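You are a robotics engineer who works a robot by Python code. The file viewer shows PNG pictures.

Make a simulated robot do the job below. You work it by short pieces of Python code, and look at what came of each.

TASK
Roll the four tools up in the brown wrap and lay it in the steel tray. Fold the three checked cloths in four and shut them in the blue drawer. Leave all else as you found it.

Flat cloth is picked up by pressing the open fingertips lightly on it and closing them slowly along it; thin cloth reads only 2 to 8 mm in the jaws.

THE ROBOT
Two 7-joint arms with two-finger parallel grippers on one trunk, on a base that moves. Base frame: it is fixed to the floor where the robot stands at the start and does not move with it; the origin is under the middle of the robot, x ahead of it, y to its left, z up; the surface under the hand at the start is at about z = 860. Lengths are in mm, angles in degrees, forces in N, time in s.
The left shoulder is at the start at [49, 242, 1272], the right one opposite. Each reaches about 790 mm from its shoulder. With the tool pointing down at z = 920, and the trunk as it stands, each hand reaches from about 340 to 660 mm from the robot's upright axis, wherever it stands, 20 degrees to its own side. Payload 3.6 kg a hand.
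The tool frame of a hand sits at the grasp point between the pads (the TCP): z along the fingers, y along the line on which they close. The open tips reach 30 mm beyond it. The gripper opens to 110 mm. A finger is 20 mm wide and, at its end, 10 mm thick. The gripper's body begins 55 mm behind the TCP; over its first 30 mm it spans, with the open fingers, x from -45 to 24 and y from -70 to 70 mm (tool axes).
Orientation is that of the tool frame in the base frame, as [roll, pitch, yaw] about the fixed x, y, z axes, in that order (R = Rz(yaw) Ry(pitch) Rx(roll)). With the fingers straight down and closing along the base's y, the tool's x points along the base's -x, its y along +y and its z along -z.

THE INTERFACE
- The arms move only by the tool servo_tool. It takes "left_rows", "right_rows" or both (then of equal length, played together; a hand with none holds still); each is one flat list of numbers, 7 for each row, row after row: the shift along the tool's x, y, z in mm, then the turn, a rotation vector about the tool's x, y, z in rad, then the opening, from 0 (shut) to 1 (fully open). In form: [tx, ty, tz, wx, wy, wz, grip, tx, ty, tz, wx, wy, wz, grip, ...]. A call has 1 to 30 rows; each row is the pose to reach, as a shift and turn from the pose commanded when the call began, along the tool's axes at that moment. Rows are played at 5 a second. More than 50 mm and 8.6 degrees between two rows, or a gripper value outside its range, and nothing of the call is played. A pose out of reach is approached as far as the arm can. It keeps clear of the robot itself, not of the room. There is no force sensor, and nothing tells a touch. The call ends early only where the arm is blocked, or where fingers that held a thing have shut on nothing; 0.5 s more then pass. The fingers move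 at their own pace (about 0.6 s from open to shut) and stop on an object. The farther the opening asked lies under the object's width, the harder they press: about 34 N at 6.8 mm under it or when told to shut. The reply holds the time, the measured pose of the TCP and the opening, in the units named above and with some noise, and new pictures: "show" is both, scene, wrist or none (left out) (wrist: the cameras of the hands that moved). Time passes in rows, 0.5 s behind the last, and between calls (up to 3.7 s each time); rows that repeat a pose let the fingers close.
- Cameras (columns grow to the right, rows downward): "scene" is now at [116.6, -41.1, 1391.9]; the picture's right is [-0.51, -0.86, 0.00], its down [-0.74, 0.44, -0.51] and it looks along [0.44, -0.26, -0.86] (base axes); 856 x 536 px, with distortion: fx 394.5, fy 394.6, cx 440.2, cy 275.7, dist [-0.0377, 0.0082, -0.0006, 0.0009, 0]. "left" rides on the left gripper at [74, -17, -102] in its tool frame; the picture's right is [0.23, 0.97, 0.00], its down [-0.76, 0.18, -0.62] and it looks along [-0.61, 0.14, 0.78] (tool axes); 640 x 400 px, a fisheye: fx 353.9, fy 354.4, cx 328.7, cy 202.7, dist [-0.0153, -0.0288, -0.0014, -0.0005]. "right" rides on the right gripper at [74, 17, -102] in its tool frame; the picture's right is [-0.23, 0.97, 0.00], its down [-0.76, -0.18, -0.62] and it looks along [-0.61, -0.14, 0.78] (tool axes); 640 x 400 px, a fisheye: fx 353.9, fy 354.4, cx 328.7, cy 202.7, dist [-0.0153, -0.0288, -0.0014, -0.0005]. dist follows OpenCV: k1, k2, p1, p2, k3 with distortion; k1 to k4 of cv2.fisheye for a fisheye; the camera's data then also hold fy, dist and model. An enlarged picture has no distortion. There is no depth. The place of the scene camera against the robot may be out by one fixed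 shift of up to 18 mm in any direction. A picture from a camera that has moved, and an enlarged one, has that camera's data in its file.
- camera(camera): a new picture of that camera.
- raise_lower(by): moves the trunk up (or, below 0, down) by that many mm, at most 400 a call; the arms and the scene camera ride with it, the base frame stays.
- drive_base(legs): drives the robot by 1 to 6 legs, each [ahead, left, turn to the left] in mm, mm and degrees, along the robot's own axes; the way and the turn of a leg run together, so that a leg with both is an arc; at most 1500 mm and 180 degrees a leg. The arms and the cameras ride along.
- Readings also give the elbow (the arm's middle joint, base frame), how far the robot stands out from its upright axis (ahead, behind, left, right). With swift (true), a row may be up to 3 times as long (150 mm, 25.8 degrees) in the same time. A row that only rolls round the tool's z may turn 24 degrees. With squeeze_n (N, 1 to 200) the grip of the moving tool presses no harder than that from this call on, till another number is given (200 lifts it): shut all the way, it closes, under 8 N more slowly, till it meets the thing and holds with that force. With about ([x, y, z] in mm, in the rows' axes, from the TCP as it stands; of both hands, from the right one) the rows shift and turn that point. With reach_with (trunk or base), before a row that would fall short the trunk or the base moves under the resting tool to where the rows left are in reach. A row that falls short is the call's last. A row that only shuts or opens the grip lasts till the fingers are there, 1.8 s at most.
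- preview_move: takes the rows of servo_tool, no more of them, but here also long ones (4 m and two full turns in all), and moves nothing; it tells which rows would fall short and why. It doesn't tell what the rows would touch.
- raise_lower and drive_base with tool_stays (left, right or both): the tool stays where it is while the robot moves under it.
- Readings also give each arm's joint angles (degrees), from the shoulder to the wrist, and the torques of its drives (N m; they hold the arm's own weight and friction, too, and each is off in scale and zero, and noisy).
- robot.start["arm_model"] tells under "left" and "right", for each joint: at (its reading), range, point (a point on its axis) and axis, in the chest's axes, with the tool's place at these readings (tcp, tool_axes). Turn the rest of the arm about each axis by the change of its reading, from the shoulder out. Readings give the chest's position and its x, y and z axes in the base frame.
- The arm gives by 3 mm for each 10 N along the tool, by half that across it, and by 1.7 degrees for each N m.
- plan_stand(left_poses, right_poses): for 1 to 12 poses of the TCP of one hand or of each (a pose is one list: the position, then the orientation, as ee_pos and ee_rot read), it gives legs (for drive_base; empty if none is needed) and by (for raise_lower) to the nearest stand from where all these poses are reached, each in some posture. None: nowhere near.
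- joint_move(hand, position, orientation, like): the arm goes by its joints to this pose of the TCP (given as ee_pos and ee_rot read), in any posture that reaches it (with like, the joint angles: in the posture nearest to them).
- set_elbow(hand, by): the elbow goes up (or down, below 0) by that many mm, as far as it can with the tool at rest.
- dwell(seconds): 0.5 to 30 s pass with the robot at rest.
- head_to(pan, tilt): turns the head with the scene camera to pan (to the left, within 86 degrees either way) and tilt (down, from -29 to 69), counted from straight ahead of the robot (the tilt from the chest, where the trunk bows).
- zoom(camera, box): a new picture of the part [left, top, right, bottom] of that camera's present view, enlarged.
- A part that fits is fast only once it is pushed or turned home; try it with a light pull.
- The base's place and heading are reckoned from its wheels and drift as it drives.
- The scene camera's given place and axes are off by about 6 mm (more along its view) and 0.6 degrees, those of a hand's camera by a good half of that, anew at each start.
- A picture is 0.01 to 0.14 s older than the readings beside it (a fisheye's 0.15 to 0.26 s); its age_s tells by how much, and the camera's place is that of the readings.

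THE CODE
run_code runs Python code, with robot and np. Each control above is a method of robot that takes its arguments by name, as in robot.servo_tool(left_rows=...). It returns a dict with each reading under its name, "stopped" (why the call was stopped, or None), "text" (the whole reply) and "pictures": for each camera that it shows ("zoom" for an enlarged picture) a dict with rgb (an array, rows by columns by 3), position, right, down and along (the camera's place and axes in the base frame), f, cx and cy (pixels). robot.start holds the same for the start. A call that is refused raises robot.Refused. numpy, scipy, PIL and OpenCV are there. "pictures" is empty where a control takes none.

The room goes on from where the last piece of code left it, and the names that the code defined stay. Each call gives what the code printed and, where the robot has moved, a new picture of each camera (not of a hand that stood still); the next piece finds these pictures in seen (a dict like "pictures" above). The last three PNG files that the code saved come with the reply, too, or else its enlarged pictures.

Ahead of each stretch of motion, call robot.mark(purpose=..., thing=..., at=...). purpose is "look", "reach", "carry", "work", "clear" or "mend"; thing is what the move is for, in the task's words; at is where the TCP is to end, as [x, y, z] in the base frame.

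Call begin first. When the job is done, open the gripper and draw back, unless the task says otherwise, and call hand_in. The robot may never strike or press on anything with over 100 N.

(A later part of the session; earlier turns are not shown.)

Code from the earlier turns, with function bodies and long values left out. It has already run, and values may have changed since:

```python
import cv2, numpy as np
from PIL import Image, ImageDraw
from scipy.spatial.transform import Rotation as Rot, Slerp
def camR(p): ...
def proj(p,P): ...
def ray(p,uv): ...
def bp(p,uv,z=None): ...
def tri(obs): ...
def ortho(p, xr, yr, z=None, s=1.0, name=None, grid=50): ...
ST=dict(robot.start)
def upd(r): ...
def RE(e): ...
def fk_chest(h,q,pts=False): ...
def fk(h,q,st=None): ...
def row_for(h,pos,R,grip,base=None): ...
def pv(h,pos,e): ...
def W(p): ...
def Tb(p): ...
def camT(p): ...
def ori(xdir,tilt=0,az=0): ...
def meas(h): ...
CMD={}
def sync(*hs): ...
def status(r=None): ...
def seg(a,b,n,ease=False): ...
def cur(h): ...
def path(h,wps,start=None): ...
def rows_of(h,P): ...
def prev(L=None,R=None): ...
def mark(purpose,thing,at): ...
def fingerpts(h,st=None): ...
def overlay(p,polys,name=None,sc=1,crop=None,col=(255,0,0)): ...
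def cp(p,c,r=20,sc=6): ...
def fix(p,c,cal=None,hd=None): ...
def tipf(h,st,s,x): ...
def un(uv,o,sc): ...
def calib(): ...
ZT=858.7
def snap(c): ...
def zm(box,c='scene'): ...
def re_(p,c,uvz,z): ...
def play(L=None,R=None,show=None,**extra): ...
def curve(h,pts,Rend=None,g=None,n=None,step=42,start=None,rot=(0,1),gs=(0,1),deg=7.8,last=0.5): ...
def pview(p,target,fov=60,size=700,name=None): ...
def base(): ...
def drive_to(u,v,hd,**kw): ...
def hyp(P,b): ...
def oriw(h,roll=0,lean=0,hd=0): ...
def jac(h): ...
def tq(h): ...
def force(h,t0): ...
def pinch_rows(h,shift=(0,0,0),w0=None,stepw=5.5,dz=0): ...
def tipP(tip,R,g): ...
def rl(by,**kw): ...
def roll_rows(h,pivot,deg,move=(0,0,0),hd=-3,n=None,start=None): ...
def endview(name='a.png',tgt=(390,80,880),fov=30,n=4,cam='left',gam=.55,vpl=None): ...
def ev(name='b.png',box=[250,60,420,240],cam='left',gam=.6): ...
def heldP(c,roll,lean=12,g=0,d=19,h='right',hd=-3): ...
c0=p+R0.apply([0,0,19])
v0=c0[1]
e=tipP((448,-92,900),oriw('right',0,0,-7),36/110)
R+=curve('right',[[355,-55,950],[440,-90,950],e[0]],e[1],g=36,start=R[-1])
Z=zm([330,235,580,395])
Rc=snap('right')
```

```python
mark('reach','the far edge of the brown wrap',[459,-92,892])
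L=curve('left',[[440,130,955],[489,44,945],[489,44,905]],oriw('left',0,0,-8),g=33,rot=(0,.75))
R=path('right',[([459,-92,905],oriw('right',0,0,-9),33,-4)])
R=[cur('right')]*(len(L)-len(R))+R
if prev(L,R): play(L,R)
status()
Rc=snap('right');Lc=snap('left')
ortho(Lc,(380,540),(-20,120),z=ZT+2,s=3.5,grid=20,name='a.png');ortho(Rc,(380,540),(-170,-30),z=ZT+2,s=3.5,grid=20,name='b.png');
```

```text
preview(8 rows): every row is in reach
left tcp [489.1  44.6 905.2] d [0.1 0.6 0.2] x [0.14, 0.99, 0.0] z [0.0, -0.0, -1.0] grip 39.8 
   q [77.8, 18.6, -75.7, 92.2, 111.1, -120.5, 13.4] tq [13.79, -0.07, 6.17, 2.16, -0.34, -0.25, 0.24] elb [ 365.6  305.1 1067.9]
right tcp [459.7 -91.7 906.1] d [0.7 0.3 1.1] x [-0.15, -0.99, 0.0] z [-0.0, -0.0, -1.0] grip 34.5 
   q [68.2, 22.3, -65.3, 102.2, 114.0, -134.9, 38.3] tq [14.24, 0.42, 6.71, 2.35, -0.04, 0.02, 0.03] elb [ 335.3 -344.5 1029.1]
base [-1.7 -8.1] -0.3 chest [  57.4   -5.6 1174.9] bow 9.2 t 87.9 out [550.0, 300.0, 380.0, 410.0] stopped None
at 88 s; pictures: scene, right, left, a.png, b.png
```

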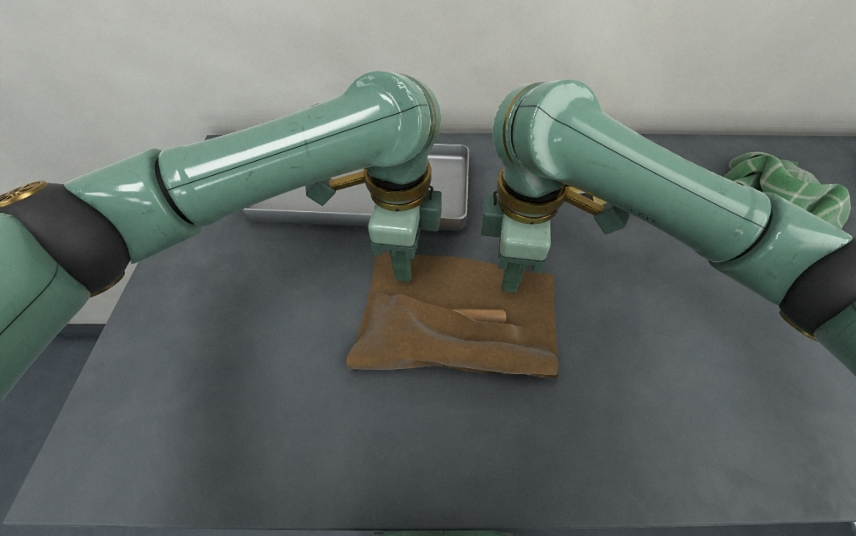

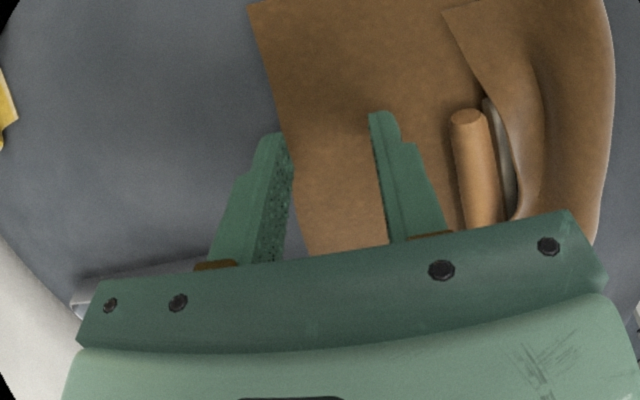

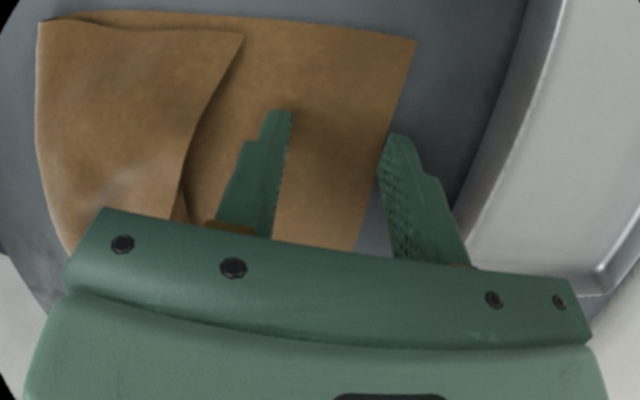

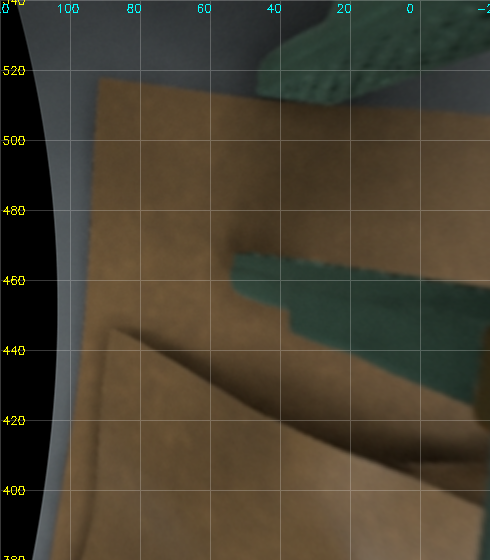

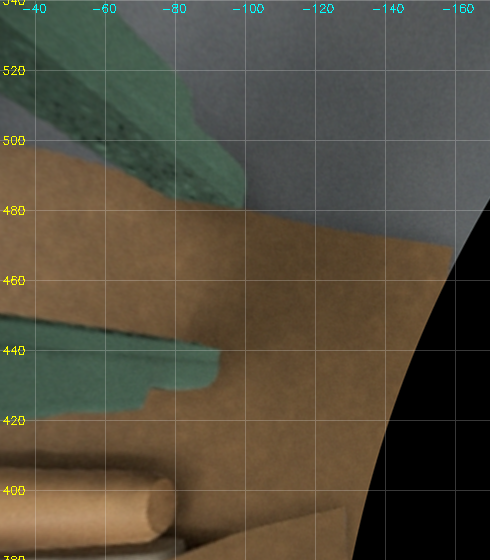

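```python
def down(targets,press=2.5,zc=None):
    "targets: hand -> (u,v,opening); descend to the expected contact height minus press and report the give"
    P={}
    for h,(u,v,w) in targets.items():
        z=(zc or ZC)[h]-press
        P[h]=path(h,[([u,v,z+7],None,w,20),([u,v,z],None,w,-2)])
    n=max(len(p) for p in P.values());P={h:[p[0]]*(n-len(p))+p for h,p in P.items()}
    play(P.get('left'),P.get('right'))
    for h in targets: print(h,'at',meas(h)[0],'give',meas(h)[0]-CMD[h][0],'w',ST[h+'_grip_width'])
ZC={'left':892.3,'right':891.4}
down({'left':(488,44,33),'right':(458,-92,33)})
```

```text
left at [487.6  43.9 893.7] give [-0.4 -0.1  3.9] w 32.8
right at [458.  -92.  890.4] give [-0.   0.   1.5] w 33.0
at 90 s; pictures: scene, right, left
```

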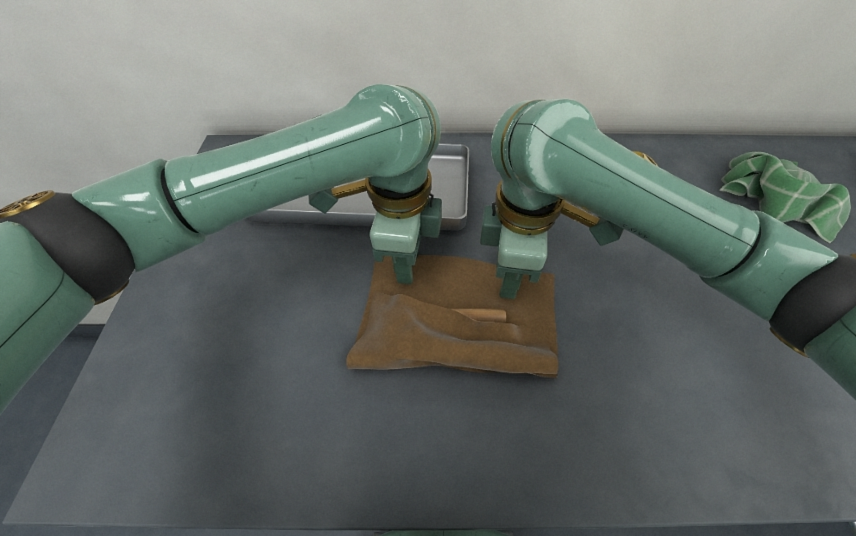

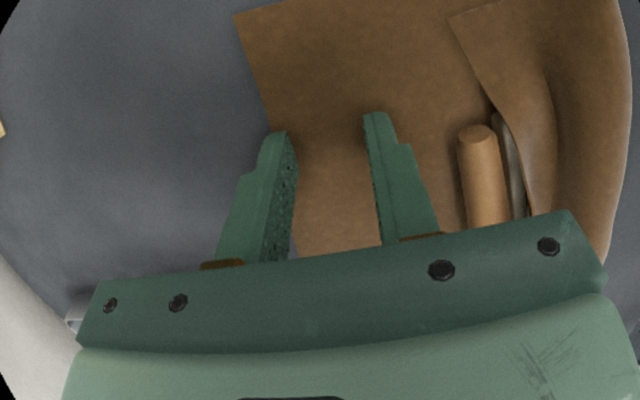

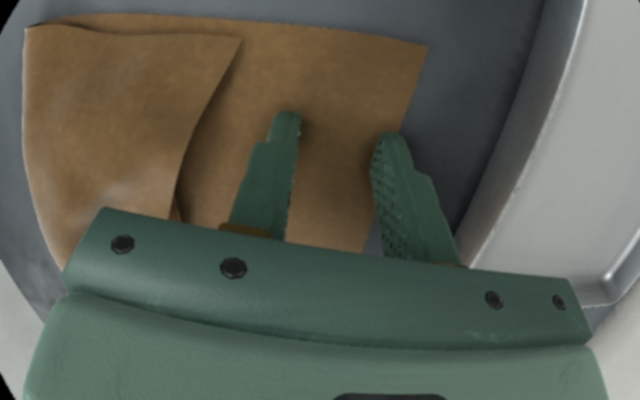

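```python
mark('work','the brown wrap: lift the far edge to gather the tools',[372,-80,985])
play(pinch_rows('left',(-13,1.8,0),dz=1.5),pinch_rows('right',(-13,1.8,0),dz=-.7),squeeze_n=22)
print(ST['left_grip_width'],ST['right_grip_width'])
if min(ST['left_grip_width'],ST['right_grip_width'])>1:
    aR=[(445,-90,872),(441,-89.5,886),(433,-88,900),(422,-87,914),(410,-85,927),(398,-83.5,939),(387,-82,950)]
    aL=[(474,46,873),(470,46.5,887),(462,48,901),(452,49,915),(440,51,928),(428,52.5,940),(417,54,951)]
    L=[tipP(t,oriw('left',0,0,-8),0) for t in aL];R=[tipP(t,oriw('right',0,0,-9),0) for t in aR]
    if prev(L,R): play(L,R)
status()
Z=zm([330,235,580,410]);Image.fromarray(Z['rgb']).save('a.png')
```

```text
0.0 0.0
left tcp [475.1  45.3 893.7] d [ 0.1 -0.5  2.4] x [0.14, 0.99, -0.01] z [0.01, -0.01, -1.0] grip 0.0 
   q [76.2, 19.8, -76.5, 95.5, 109.1, -119.1, 14.7] tq [10.97, 1.21, 4.73, 1.5, -0.1, -0.22, 0.23] elb [ 361.3  312.6 1059.2]
right tcp [445.6 -90.5 890.6] d [ 0.6 -0.3  2.4] x [-0.15, -0.99, -0.0] z [-0.0, 0.0, -1.0] grip 0.0 
   q [64.9, 22.6, -65.0, 104.6, 111.5, -134.8, 39.3] tq [12.98, 0.39, 5.33, 1.2, 0.02, -0.12, 0.01] elb [ 326.7 -346.2 1014. ]
base [-1.8 -8.1] -0.3 chest [  56.9   -5.9 1174. ] bow 9.2 t 91.4 out [530.0, 300.0, 380.0, 410.0] stopped None
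at 91 s; pictures: scene, right, left, a.png
```

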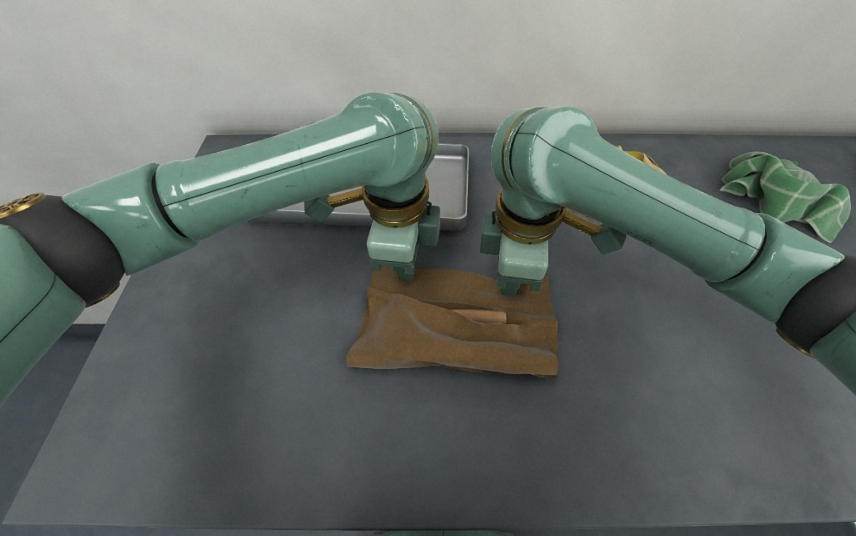

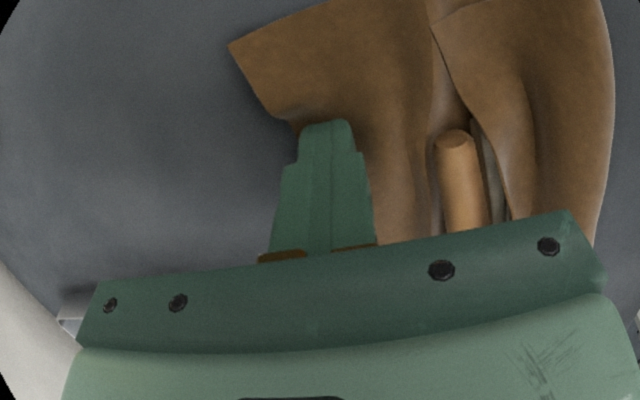

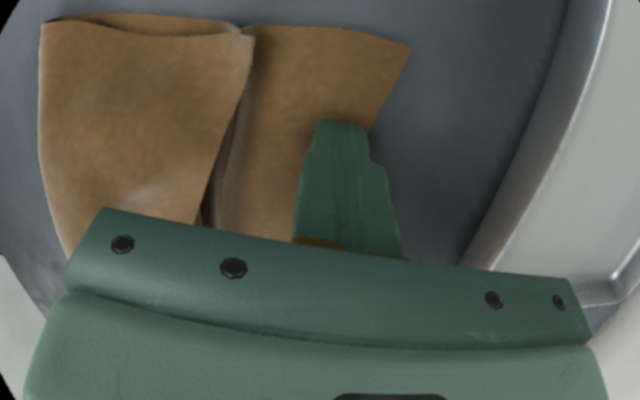

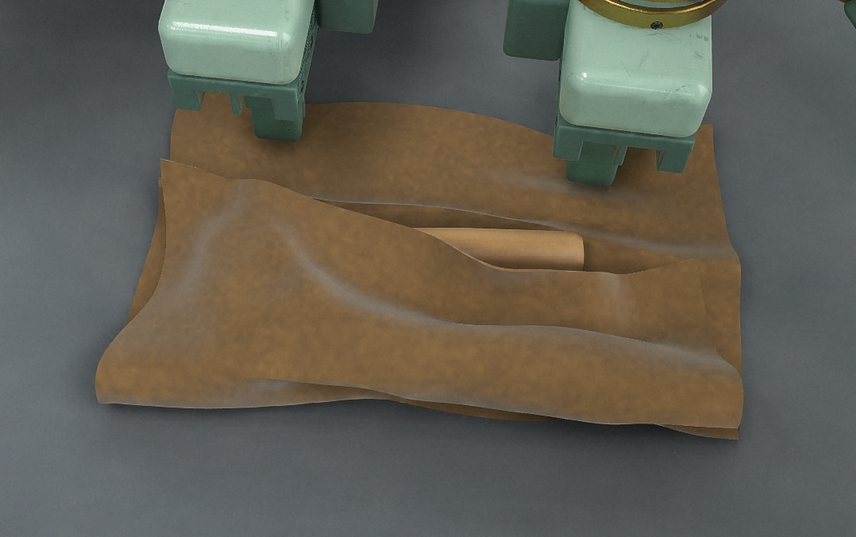

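```python
mark('mend','the far edge of the brown wrap: pinch anew',[453,-94,890])
def reopen(h,hd):
    p,R0,g=cur(h);d=Rot.from_euler('z',hd,degrees=True).apply([1,0,0])
    P=[(p+d*w/2,R0,w/110) for w in(14,20,26,26)]
    R1=oriw(h,-1.2,0,hd)
    return P+[(p+d*13+[0,0,8],R0,26/110),(p+d*8+[0,0,14],R1,43/110),(p+d*8+[0,0,14],R1,43/110)]
play(reopen('left',-8),reopen('right',-9));status()
Rc=snap('right');Lc=snap('left')
ortho(Lc,(380,540),(-20,120),z=ZT+2,s=3.5,grid=20,name='a.png');ortho(Rc,(380,540),(-170,-30),z=ZT+2,s=3.5,grid=20,name='b.png');
```

```text
left tcp [482.5  44.7 905.9] d [-0.4  0.   0.6] x [0.14, 0.99, 0.0] z [0.02, -0.0, -1.0] grip 42.5 
   q [78.2, 19.4, -76.6, 94.8, 110.4, -119.8, 14.9] tq [13.52, 0.49, 6.33, 1.64, -0.26, -0.23, 0.3] elb [ 365.8  309.1 1069. ]
right tcp [452.7 -90.9 902.7] d [-0.2  0.5  0.5] x [-0.16, -0.99, 0.0] z [0.02, -0.01, -1.0] grip 43.5 
   q [67.5, 22.7, -65.7, 104.5, 112.7, -135.1, 40.1] tq [14.82, 0.72, 6.22, 1.9, -0.12, -0.01, 0.06] elb [ 333.  -346.  1025.1]
base [-1.7 -8.1] -0.3 chest [  57.    -5.8 1174. ] bow 9.2 t 93.0 out [540.0, 300.0, 380.0, 410.0] stopped None
at 93 s; pictures: scene, right, left, a.png, b.png
```

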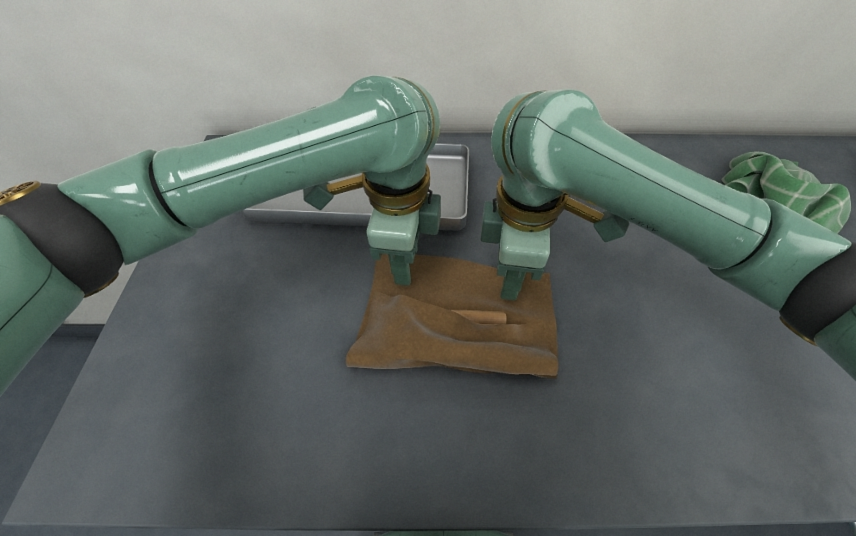

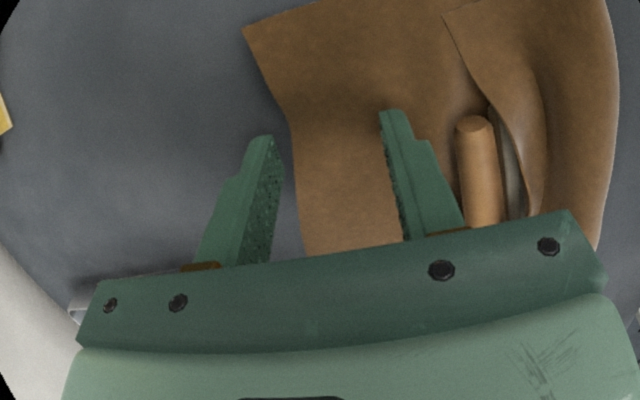

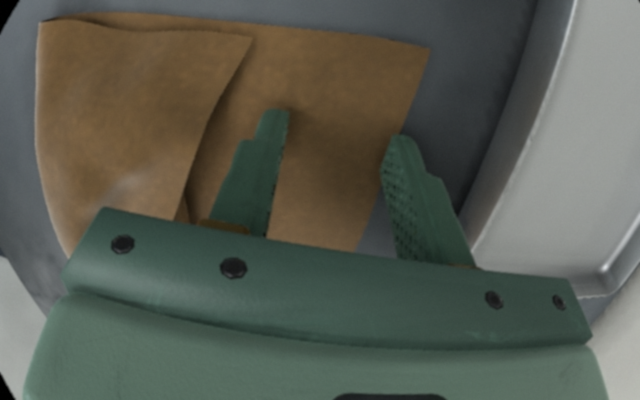

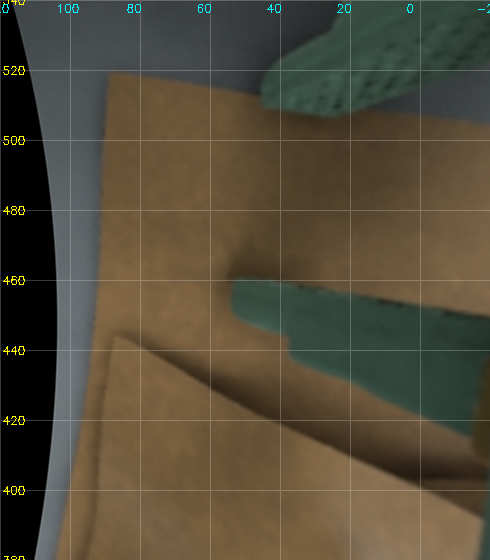

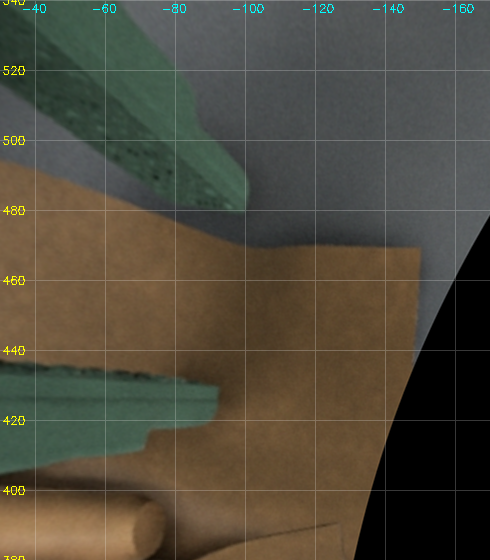

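```python
ZC={'left':893.7,'right':890.4}
down({'left':(484,44,43),'right':(443,-92,43)},press=3.5)
PL=pinch_rows('left',(-15,2,0));PR=pinch_rows('right',(-15,2,0))
play(PL[:3],PR[:3]);status()
```

```text
left at [483.9  43.7 893.8] give [-0.1 -0.3  3.6] w 42.5
right at [443.3 -92.  890.8] give [ 0.3 -0.   3.9] w 43.5
left tcp [478.3  44.2 893.9] d [ 0.3 -0.6  3.7] x [0.14, 0.99, -0.0] z [0.02, -0.0, -1.0] grip 26.5 
   q [76.5, 19.6, -76.8, 95.2, 108.1, -118.4, 14.1] tq [10.08, 1.82, 3.43, 1.7, -0.03, -0.18, 0.2] elb [ 362.   311.2 1060.1]
right tcp [437.9 -91.3 890.3] d [ 0.8 -0.1  3.4] x [-0.15, -0.99, -0.0] z [0.02, -0.0, -1.0] grip 26.8 
   q [65.2, 23.7, -66.4, 107.3, 110.4, -133.7, 40.5] tq [10.52, 1.26, 3.92, 1.26, 0.39, 0.15, 0.1] elb [ 325.3 -351.1 1015.2]
base [-1.7 -8.1] -0.3 chest [  56.8   -5.9 1174.1] bow 9.1 t 94.6 out [530.0, 300.0, 380.0, 410.0] stopped None
at 95 s; pictures: scene, right, left
```

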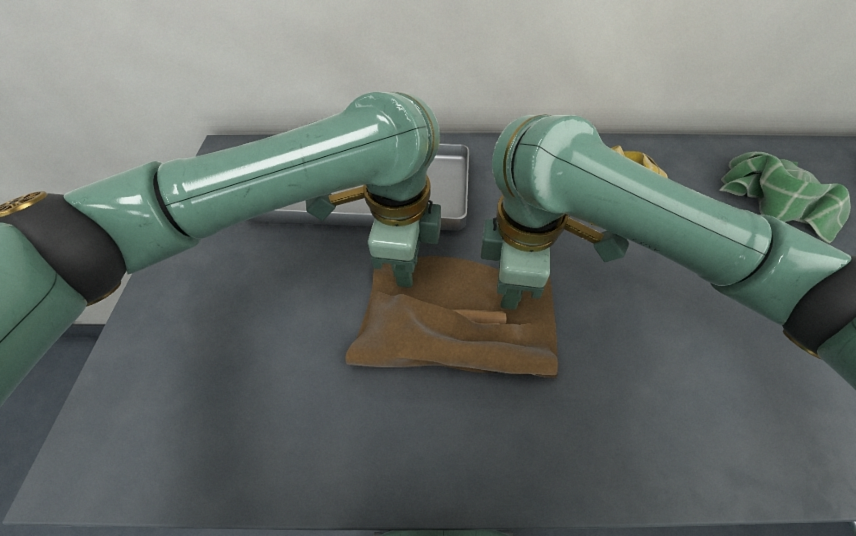

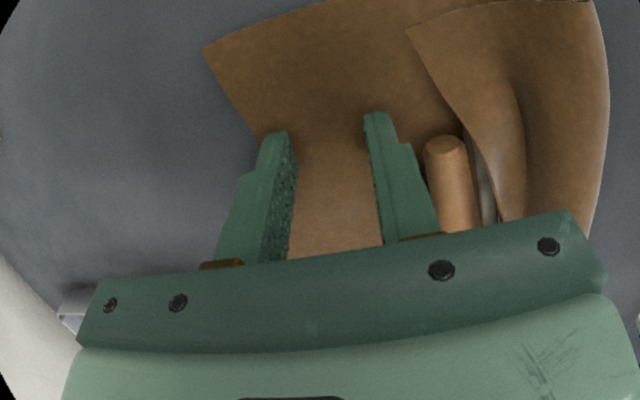

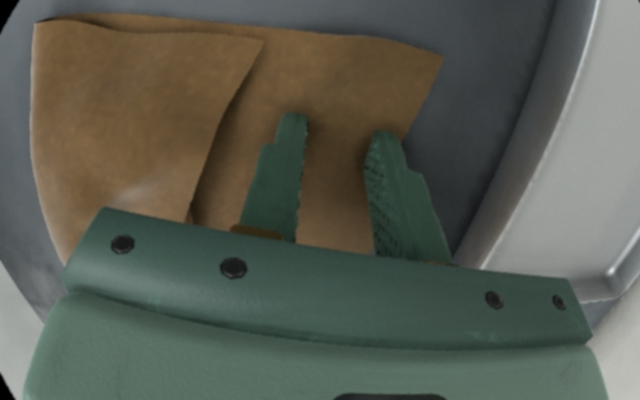

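```python
a=zm([220,40,460,240],'left');b=zm([190,40,430,240],'right')
Image.fromarray(np.hstack([a['rgb'],b['rgb']])).save('a.png')
Z=zm([350,240,570,340]);Image.fromarray(Z['rgb']).save('b.png')
```

```text
at 95 s; pictures: a.png, b.png
```

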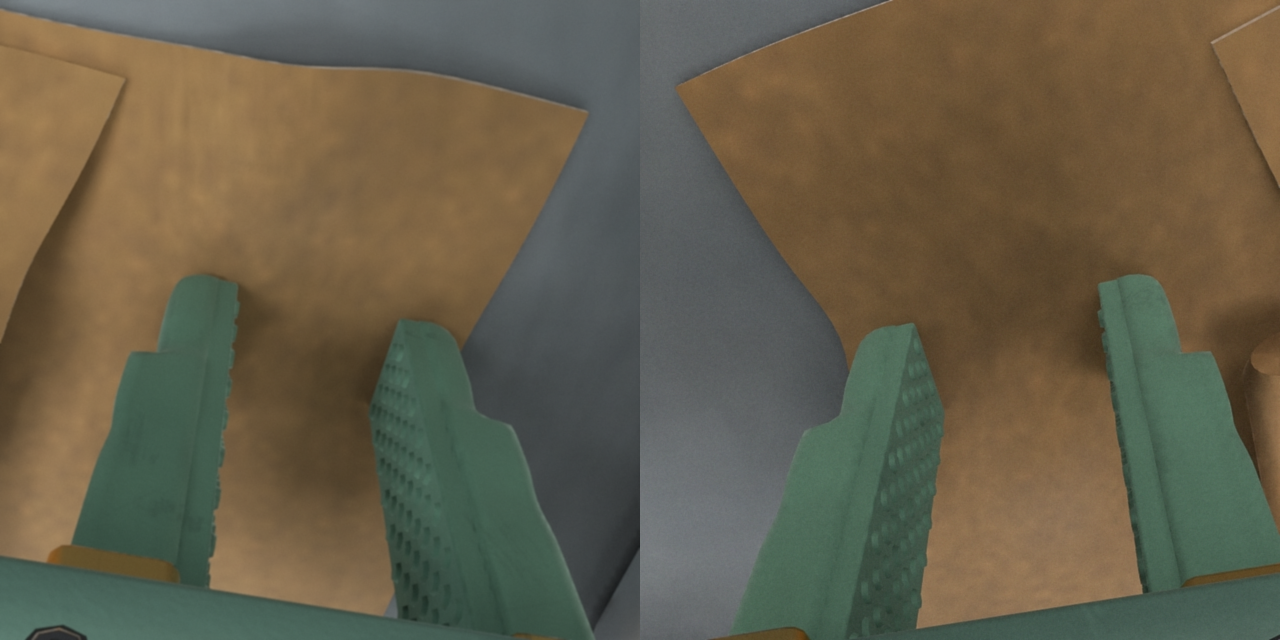

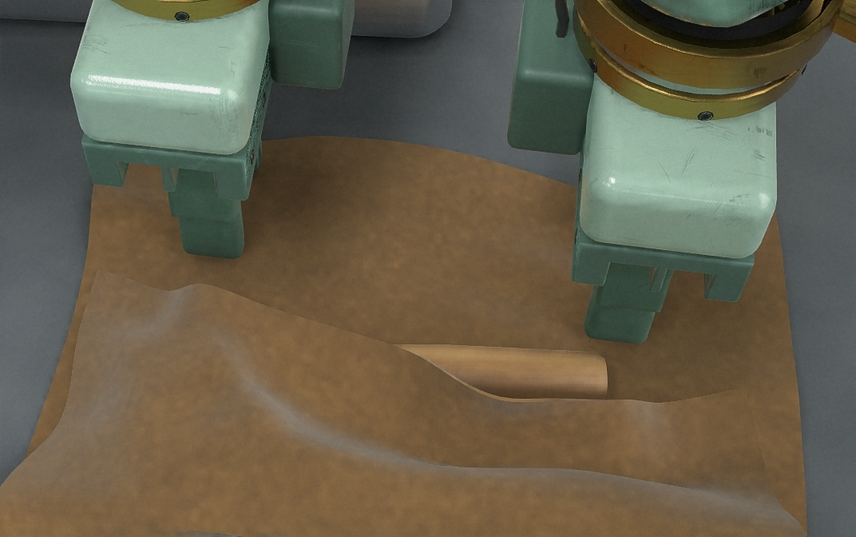

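```python
Rr=oriw('right',-0.6,0,-9)
PR2=[(PR[2][0]+[0,0,-.7],Rr,PR[2][2])]+[(p+[0,0,-.7],Rr,g) for p,_,g in PR[3:]]
play([PL[2]]+PL[3:],PR2);status()
a=zm([220,40,460,240],'left');b=zm([190,40,430,240],'right')
Image.fromarray(np.hstack([a['rgb'],b['rgb']])).save('a.png')
```

```text
left tcp [469.5  46.  893.5] d [ 0.5 -0.   3.3] x [0.14, 0.99, -0.0] z [0.02, -0.01, -1.0] grip 0.0 
   q [76.2, 20.6, -77.3, 97.7, 108.2, -118.2, 15.6] tq [9.78, 1.44, 3.93, 1.06, -0.19, -0.14, 0.17] elb [ 360.2  315.8 1059.9]
right tcp [428.5 -89.4 890.3] d [0.5 0.6 4.1] x [-0.16, -0.99, 0.0] z [0.01, -0.0, -1.0] grip 1.5 
   q [64.6, 23.7, -66.6, 108.9, 111.2, -134.9, 42.9] tq [9.84, 0.39, 4.32, 1.05, 0.34, 0.21, -0.01] elb [ 323.6 -350.8 1013. ]
base [-1.7 -8.1] -0.3 chest [  56.3   -6.2 1174.8] bow 9.1 t 96.4 out [520.0, 300.0, 390.0, 410.0] stopped None
at 96 s; pictures: scene, right, left, a.png
```

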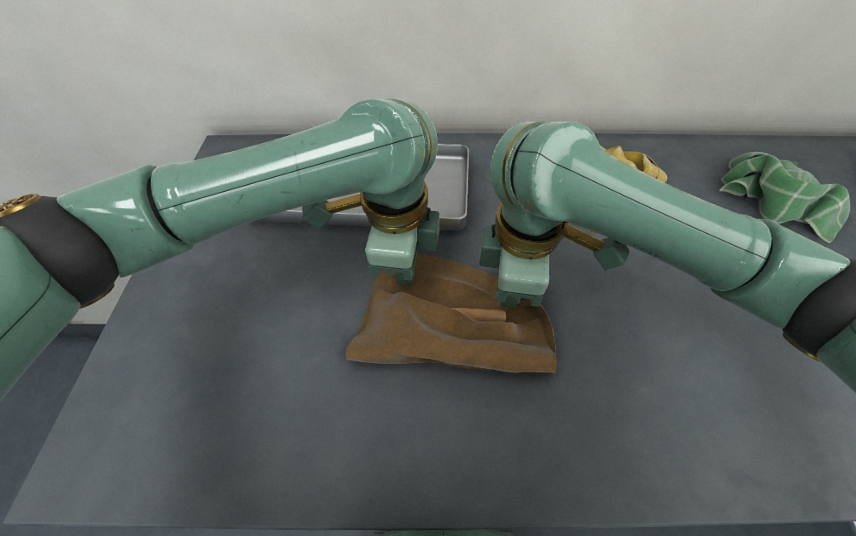

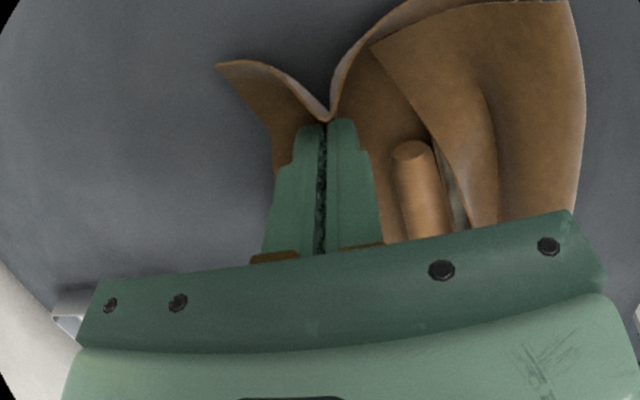

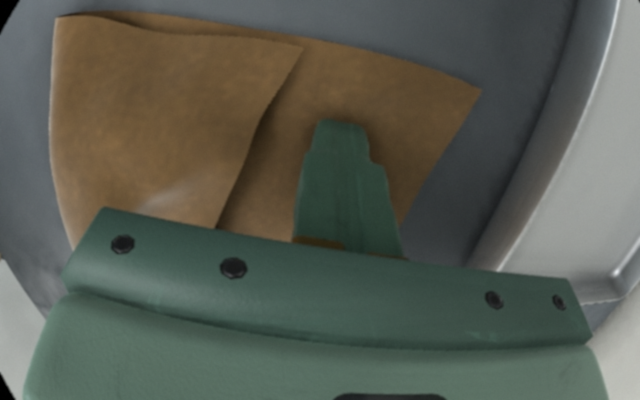

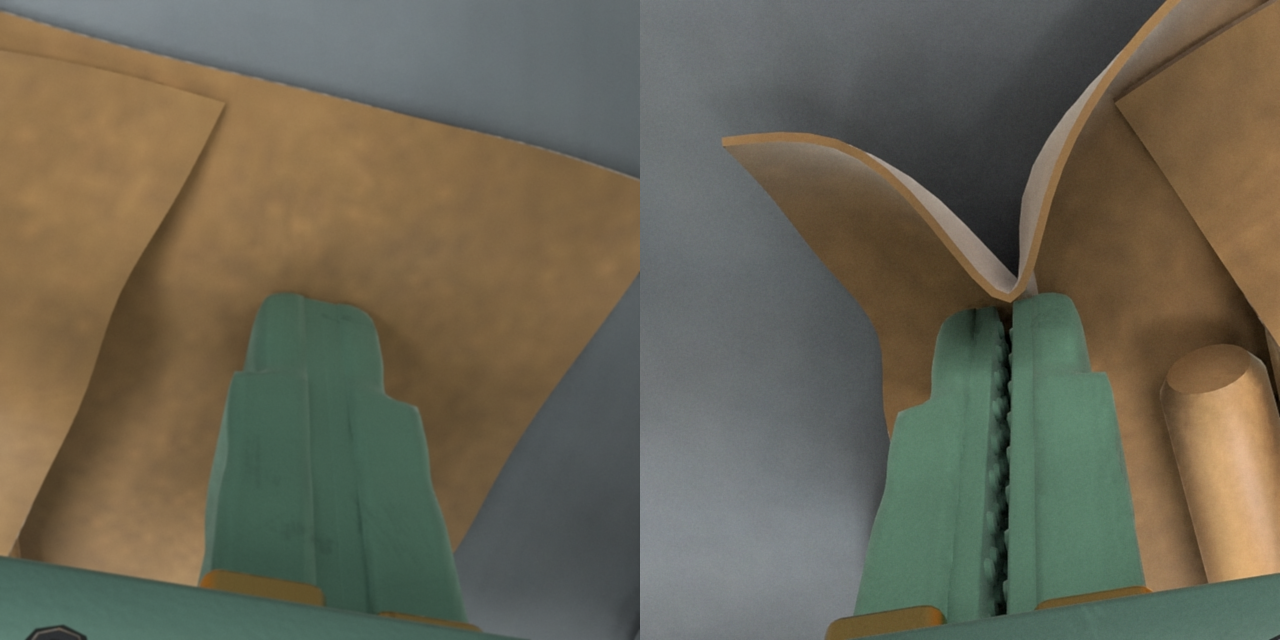

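```python
mark('mend','the far edge of the brown wrap: pinch anew',[478,44,935])
L=path('left',[([470,46,905],None,0,-1),([478,44,935],oriw('left',-.6,0,-8),46,-3)])
R=[cur('right')]+[tipP(t,oriw('right',0,0,-9),0) for t in((429,-90,868),(428,-90,877),(426,-89.5,886))]
play(L,R);status()
a=zm([200,20,500,260],'left');b=zm([160,20,460,260],'right')
Image.fromarray(np.hstack([a['rgb'],b['rgb']])).save('a.png')
Z=zm([335,220,575,390]);Image.fromarray(Z['rgb']).save('b.png')
```

```text
left tcp [477.4  44.3 935.3] d [-0.6  0.3  0.3] x [0.14, 0.99, -0.0] z [0.01, -0.0, -1.0] grip 46.5 
   q [82.0, 19.9, -76.6, 96.9, 116.5, -122.5, 18.5] tq [14.01, 0.4, 6.03, 1.32, -0.29, -0.23, 0.2] elb [ 371.4  312.  1088. ]
right tcp [426.4 -90.  916.5] d [ 0.4 -0.5  0.5] x [-0.16, -0.99, 0.01] z [-0.0, -0.0, -1.0] grip 1.5 
   q [70.2, 24.5, -68.4, 110.1, 118.2, -135.3, 46.4] tq [13.59, -0.12, 6.9, 0.96, 0.04, -0.11, -0.02] elb [ 336.8 -355.2 1037.9]
base [-1.7 -8.1] -0.3 chest [  57.4   -5.7 1173.9] bow 9.2 t 97.7 out [530.0, 300.0, 380.0, 420.0] stopped None
at 98 s; pictures: scene, right, left, a.png, b.png
```

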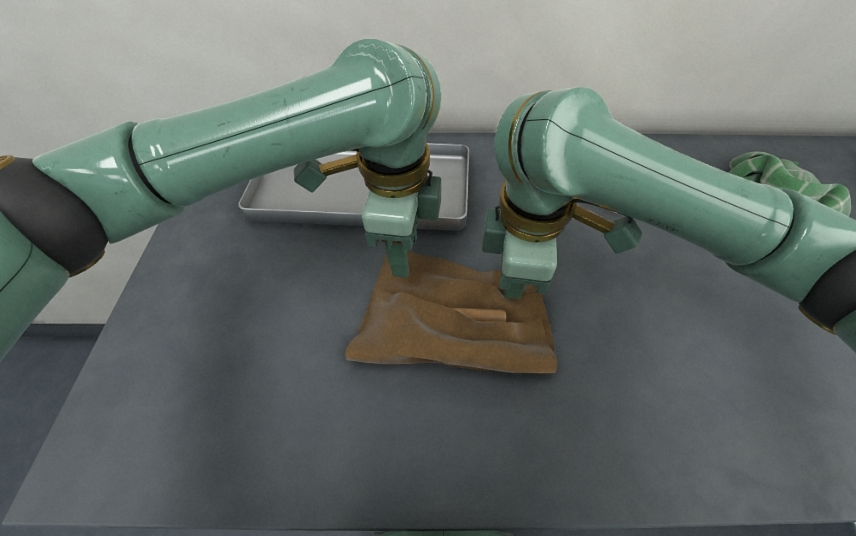

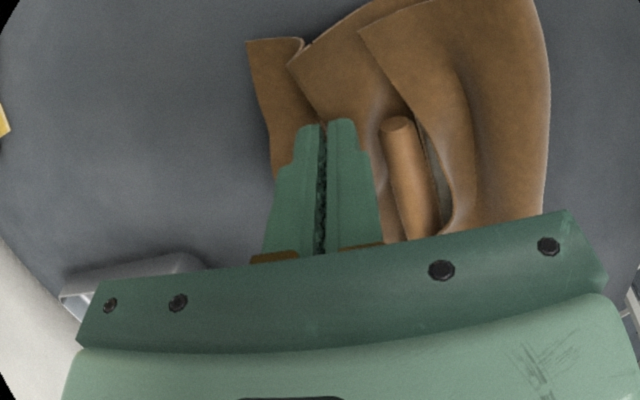

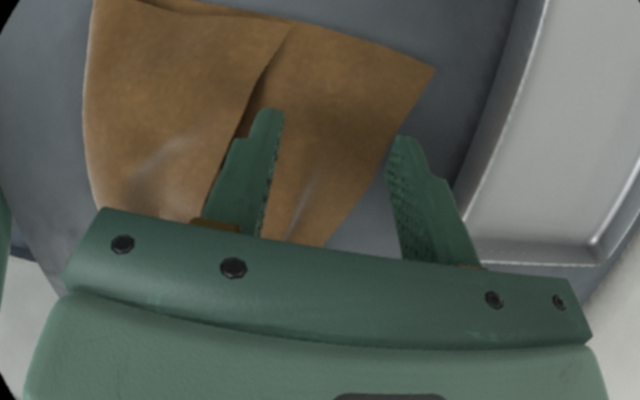

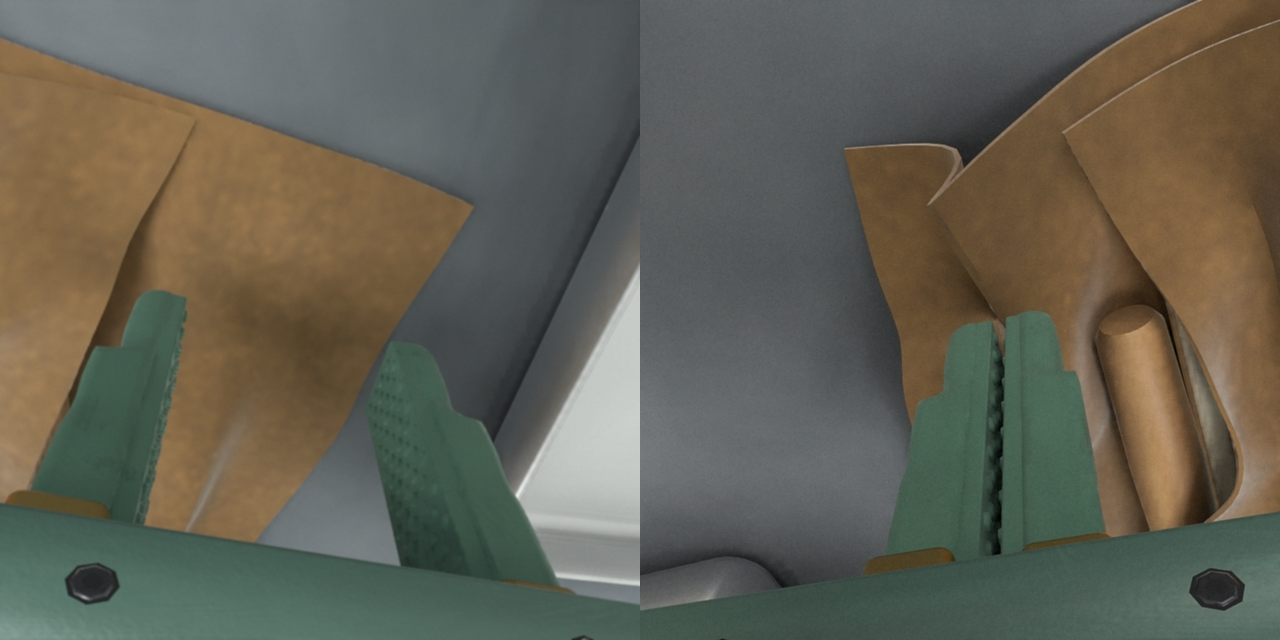

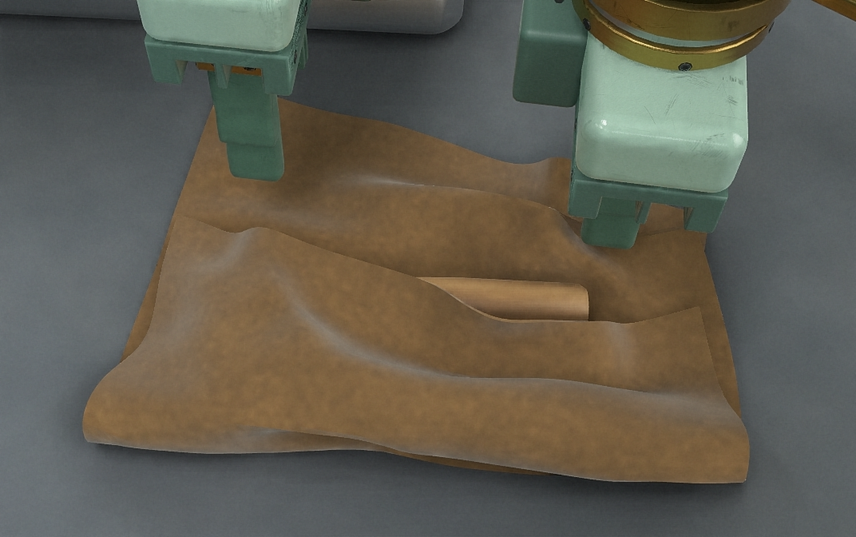

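```python
print(bp(a,[[473,207],[385,345],[335,445],[260,540]],ZT+2),bp(a,[[235,410],[205,495]],ZT+8))
down({'left':(478,34,44)},press=4)
PL=pinch_rows('left',(-8,1,0))
play(L=PL);status()
a=zm([200,20,500,260],'left');Image.fromarray(a['rgb']).save('a.png')
```

```text
[[529.   71.5 860.7]
 [513.4  28.  860.7]
 [503.7 -12.5 860.7]
 [480.7 -62.4 860.7]] [[467.4   3.9 866.7]
 [458.4 -34.3 866.7]]
left at [477.6  33.5 893.7] give [-0.4 -0.5  4. ] w 43.5
left tcp [470.2  34.4 893.6] d [ 0.2 -0.6  3.9] x [0.14, 0.99, 0.0] z [0.01, -0.0, -1.0] grip 2.2 
   q [76.7, 18.4, -77.6, 95.8, 108.7, -118.9, 16.4] tq [9.72, 0.55, 4.22, 0.71, -0.21, -0.03, 0.24] elb [ 363.5  304.7 1061. ]
right tcp [425.9 -89.6 916.5] d [-0.1 -0.1  0.5] x [-0.16, -0.99, 0.0] z [-0.0, -0.0, -1.0] grip 1.5 
   q [70.1, 24.5, -68.4, 110.1, 118.1, -135.3, 46.4] tq [13.85, -0.25, 6.77, 1.2, 0.05, -0.07, 0.1] elb [ 335.8 -354.8 1037. ]
base [-1.7 -8.1] -0.3 chest [  56.8   -5.7 1174.3] bow 9.1 t 100.8 out [530.0, 300.0, 380.0, 420.0] stopped None
at 101 s; pictures: scene, left, a.png
```

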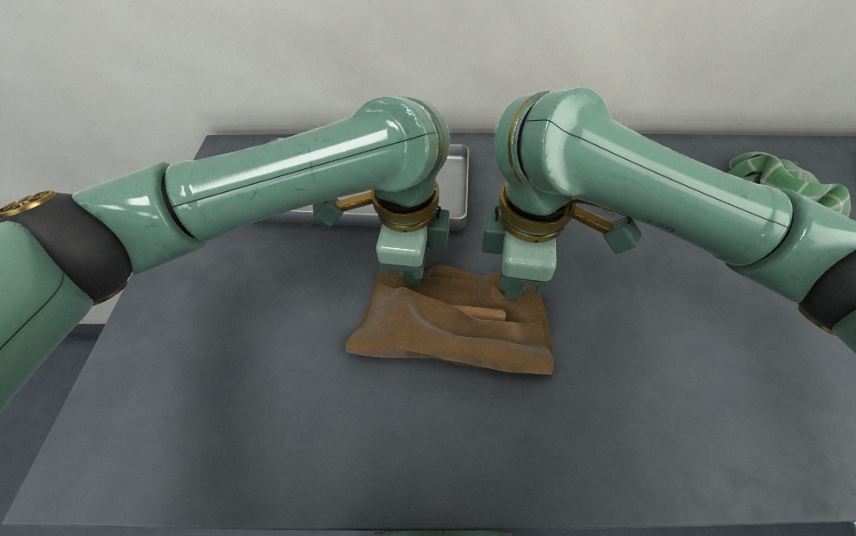

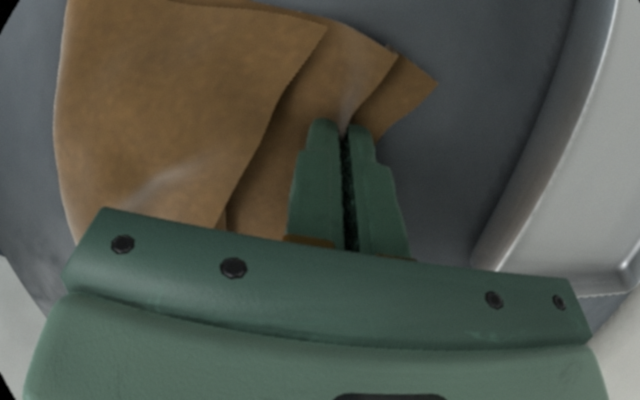

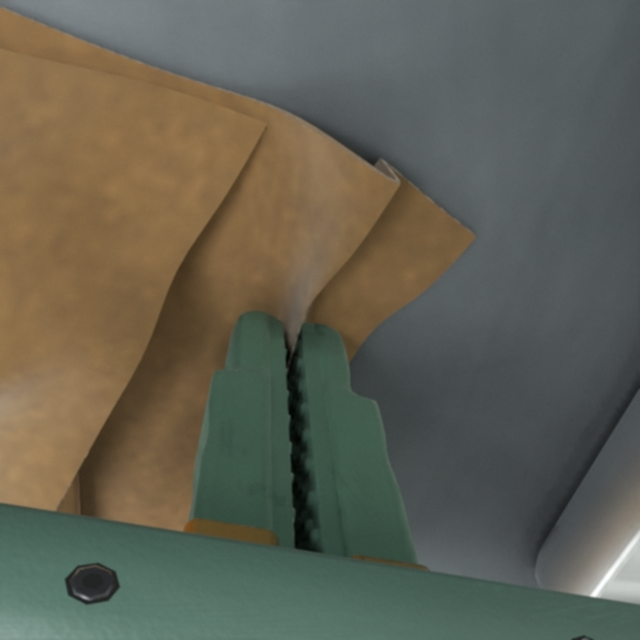

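```python
mark('work','the brown wrap: lift the far edge to gather the tools',[392,-88,975])
aL=[(469,34,873),(465,34,886),(457,34.5,899),(447,35,911),(436,35.5,923),(425,36,934),(415,36.5,944)]
aR=[(425,-89.6,890),(423,-89.5,896),(419,-89.5,904),(413,-89.5,914),(407,-89.5,924),(400,-89.5,935),(393,-89.5,945)]
L=[tipP(t,oriw('left',0,0,-8),0) for t in aL];R=[tipP(t,oriw('right',0,0,-9),0) for t in aR]
if prev(L,R): play(L,R)
status()
Z=zm([330,235,580,410]);Image.fromarray(Z['rgb']).save('a.png')
a=zm([150,0,500,260],'left');b=zm([160,0,510,260],'right')
Image.fromarray(np.hstack([a['rgb'],b['rgb']])).save('b.png')
```

```text
preview(7 rows): every row is in reach
left tcp [413.9  37.1 974. ] d [-1.1  0.6  0. ] x [0.14, 0.99, -0.0] z [0.0, -0.0, -1.0] grip 2.5 
   q [88.9, 21.7, -80.3, 110.8, 125.3, -122.4, 32.3] tq [12.8, 1.92, 6.31, 0.62, -0.21, -0.05, 0.26] elb [ 375.8  321.2 1124.1]
right tcp [393.2 -89.6 974.7] d [ 0.2 -0.1 -0.3] x [-0.16, -0.99, 0.01] z [-0.0, -0.01, -1.0] grip 1.5 
   q [81.1, 26.6, -72.0, 118.6, 130.7, -135.0, 57.1] tq [13.37, 0.02, 7.08, -0.5, 0.14, -0.07, -0.01] elb [ 352.7 -365.3 1090.9]
base [-1.7 -8.1] -0.3 chest [  56.9   -5.8 1175.1] bow 9.1 t 102.6 out [470.0, 300.0, 390.0, 420.0] stopped None
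at 103 s; pictures: scene, right, left, a.png, b.png
```

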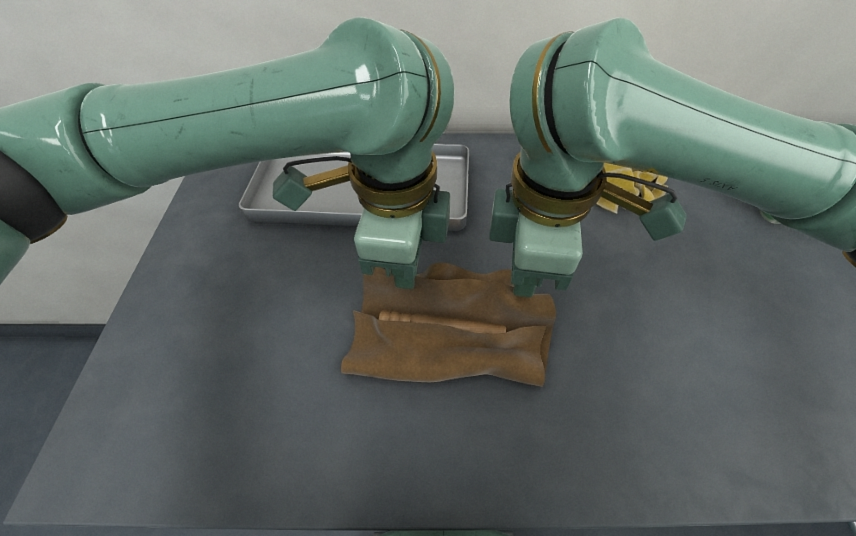

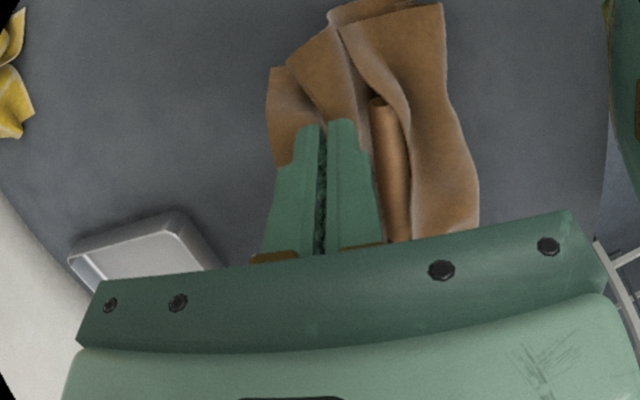

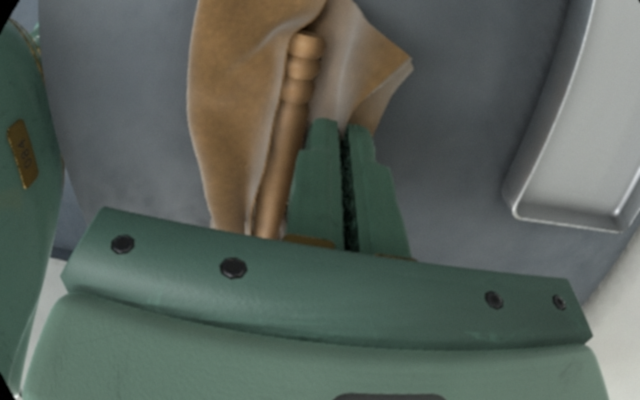

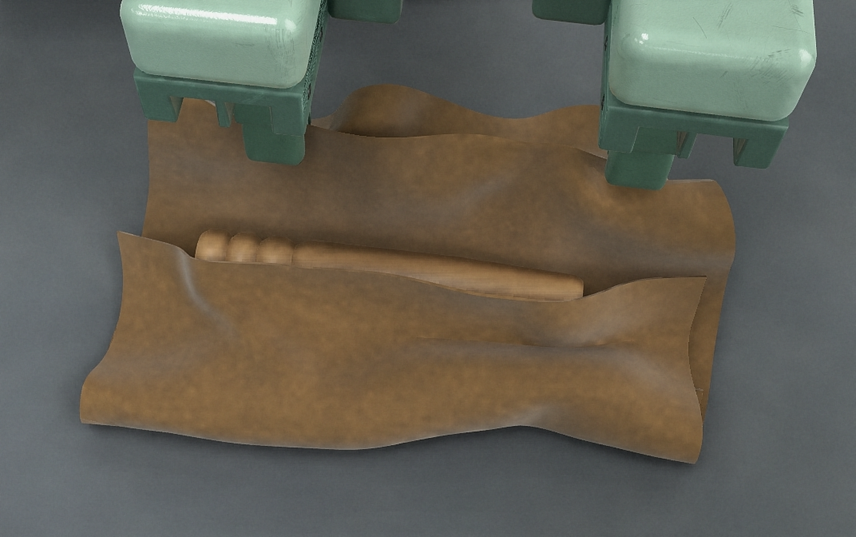

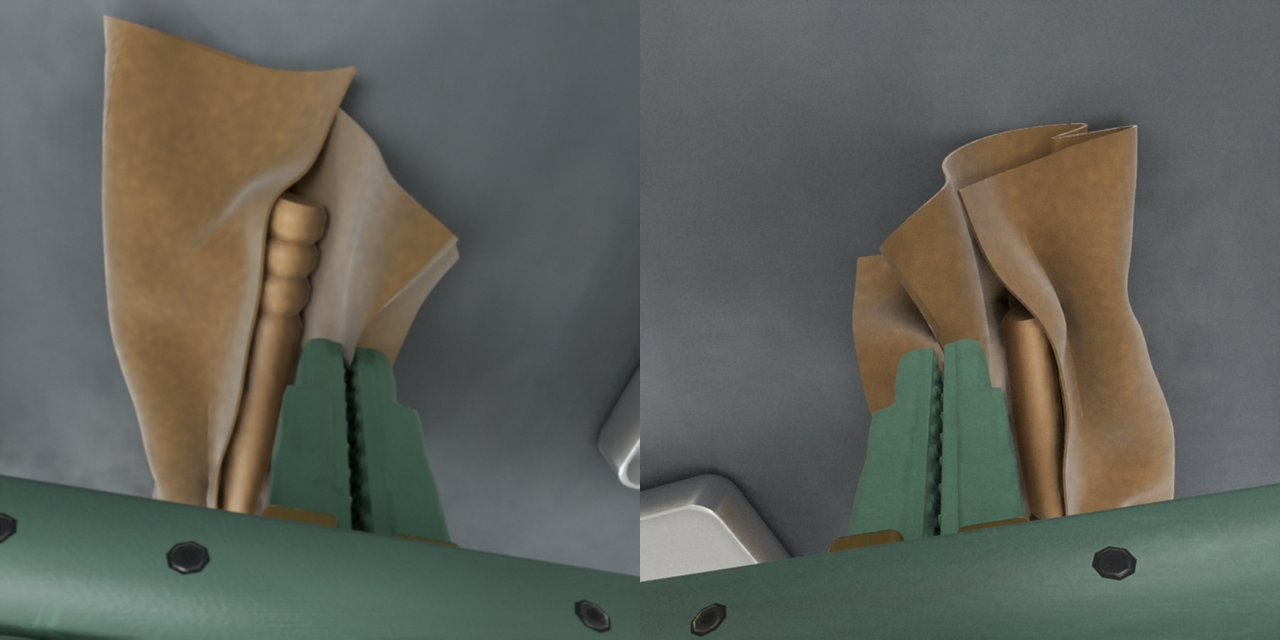

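```python
def T2(*obs):
    X,e=tri(obs);return np.round(X,1).tolist(),np.round(max(e),1)
print('slicker left end',T2((Z,(200,247)),(a,(299,204))))
print('slicker right end',T2((Z,(583,290)),(b,(1020-640,316))))
print('flap left corner',T2((Z,(119,232)),(a,(354,67))))
print('flap right corner',T2((Z,(705,277)),(b,(961-640,190))))
print('rear left',T2((Z,(82,421)),(a,(106,16))))
print('rear right',T2((Z,(696,462)),(b,(1137-640,126))))
ortho(Z,(300,480),(-160,130),z=ZT+30,s=3,grid=20,name='a.png');
```

```text
slicker left end ([397.4, 71.5, 884.3], np.float64(0.1))
slicker right end ([368.6, -77.5, 897.4], np.float64(0.9))
flap left corner ([413.2, 109.2, 868.8], np.float64(0.8))
flap right corner ([373.9, -125.0, 896.7], np.float64(0.8))
rear left ([333.6, 115.5, 863.2], np.float64(0.6))
rear right ([311.4, -116.5, 870.7], np.float64(0.3))
at 103 s; pictures: a.png
```

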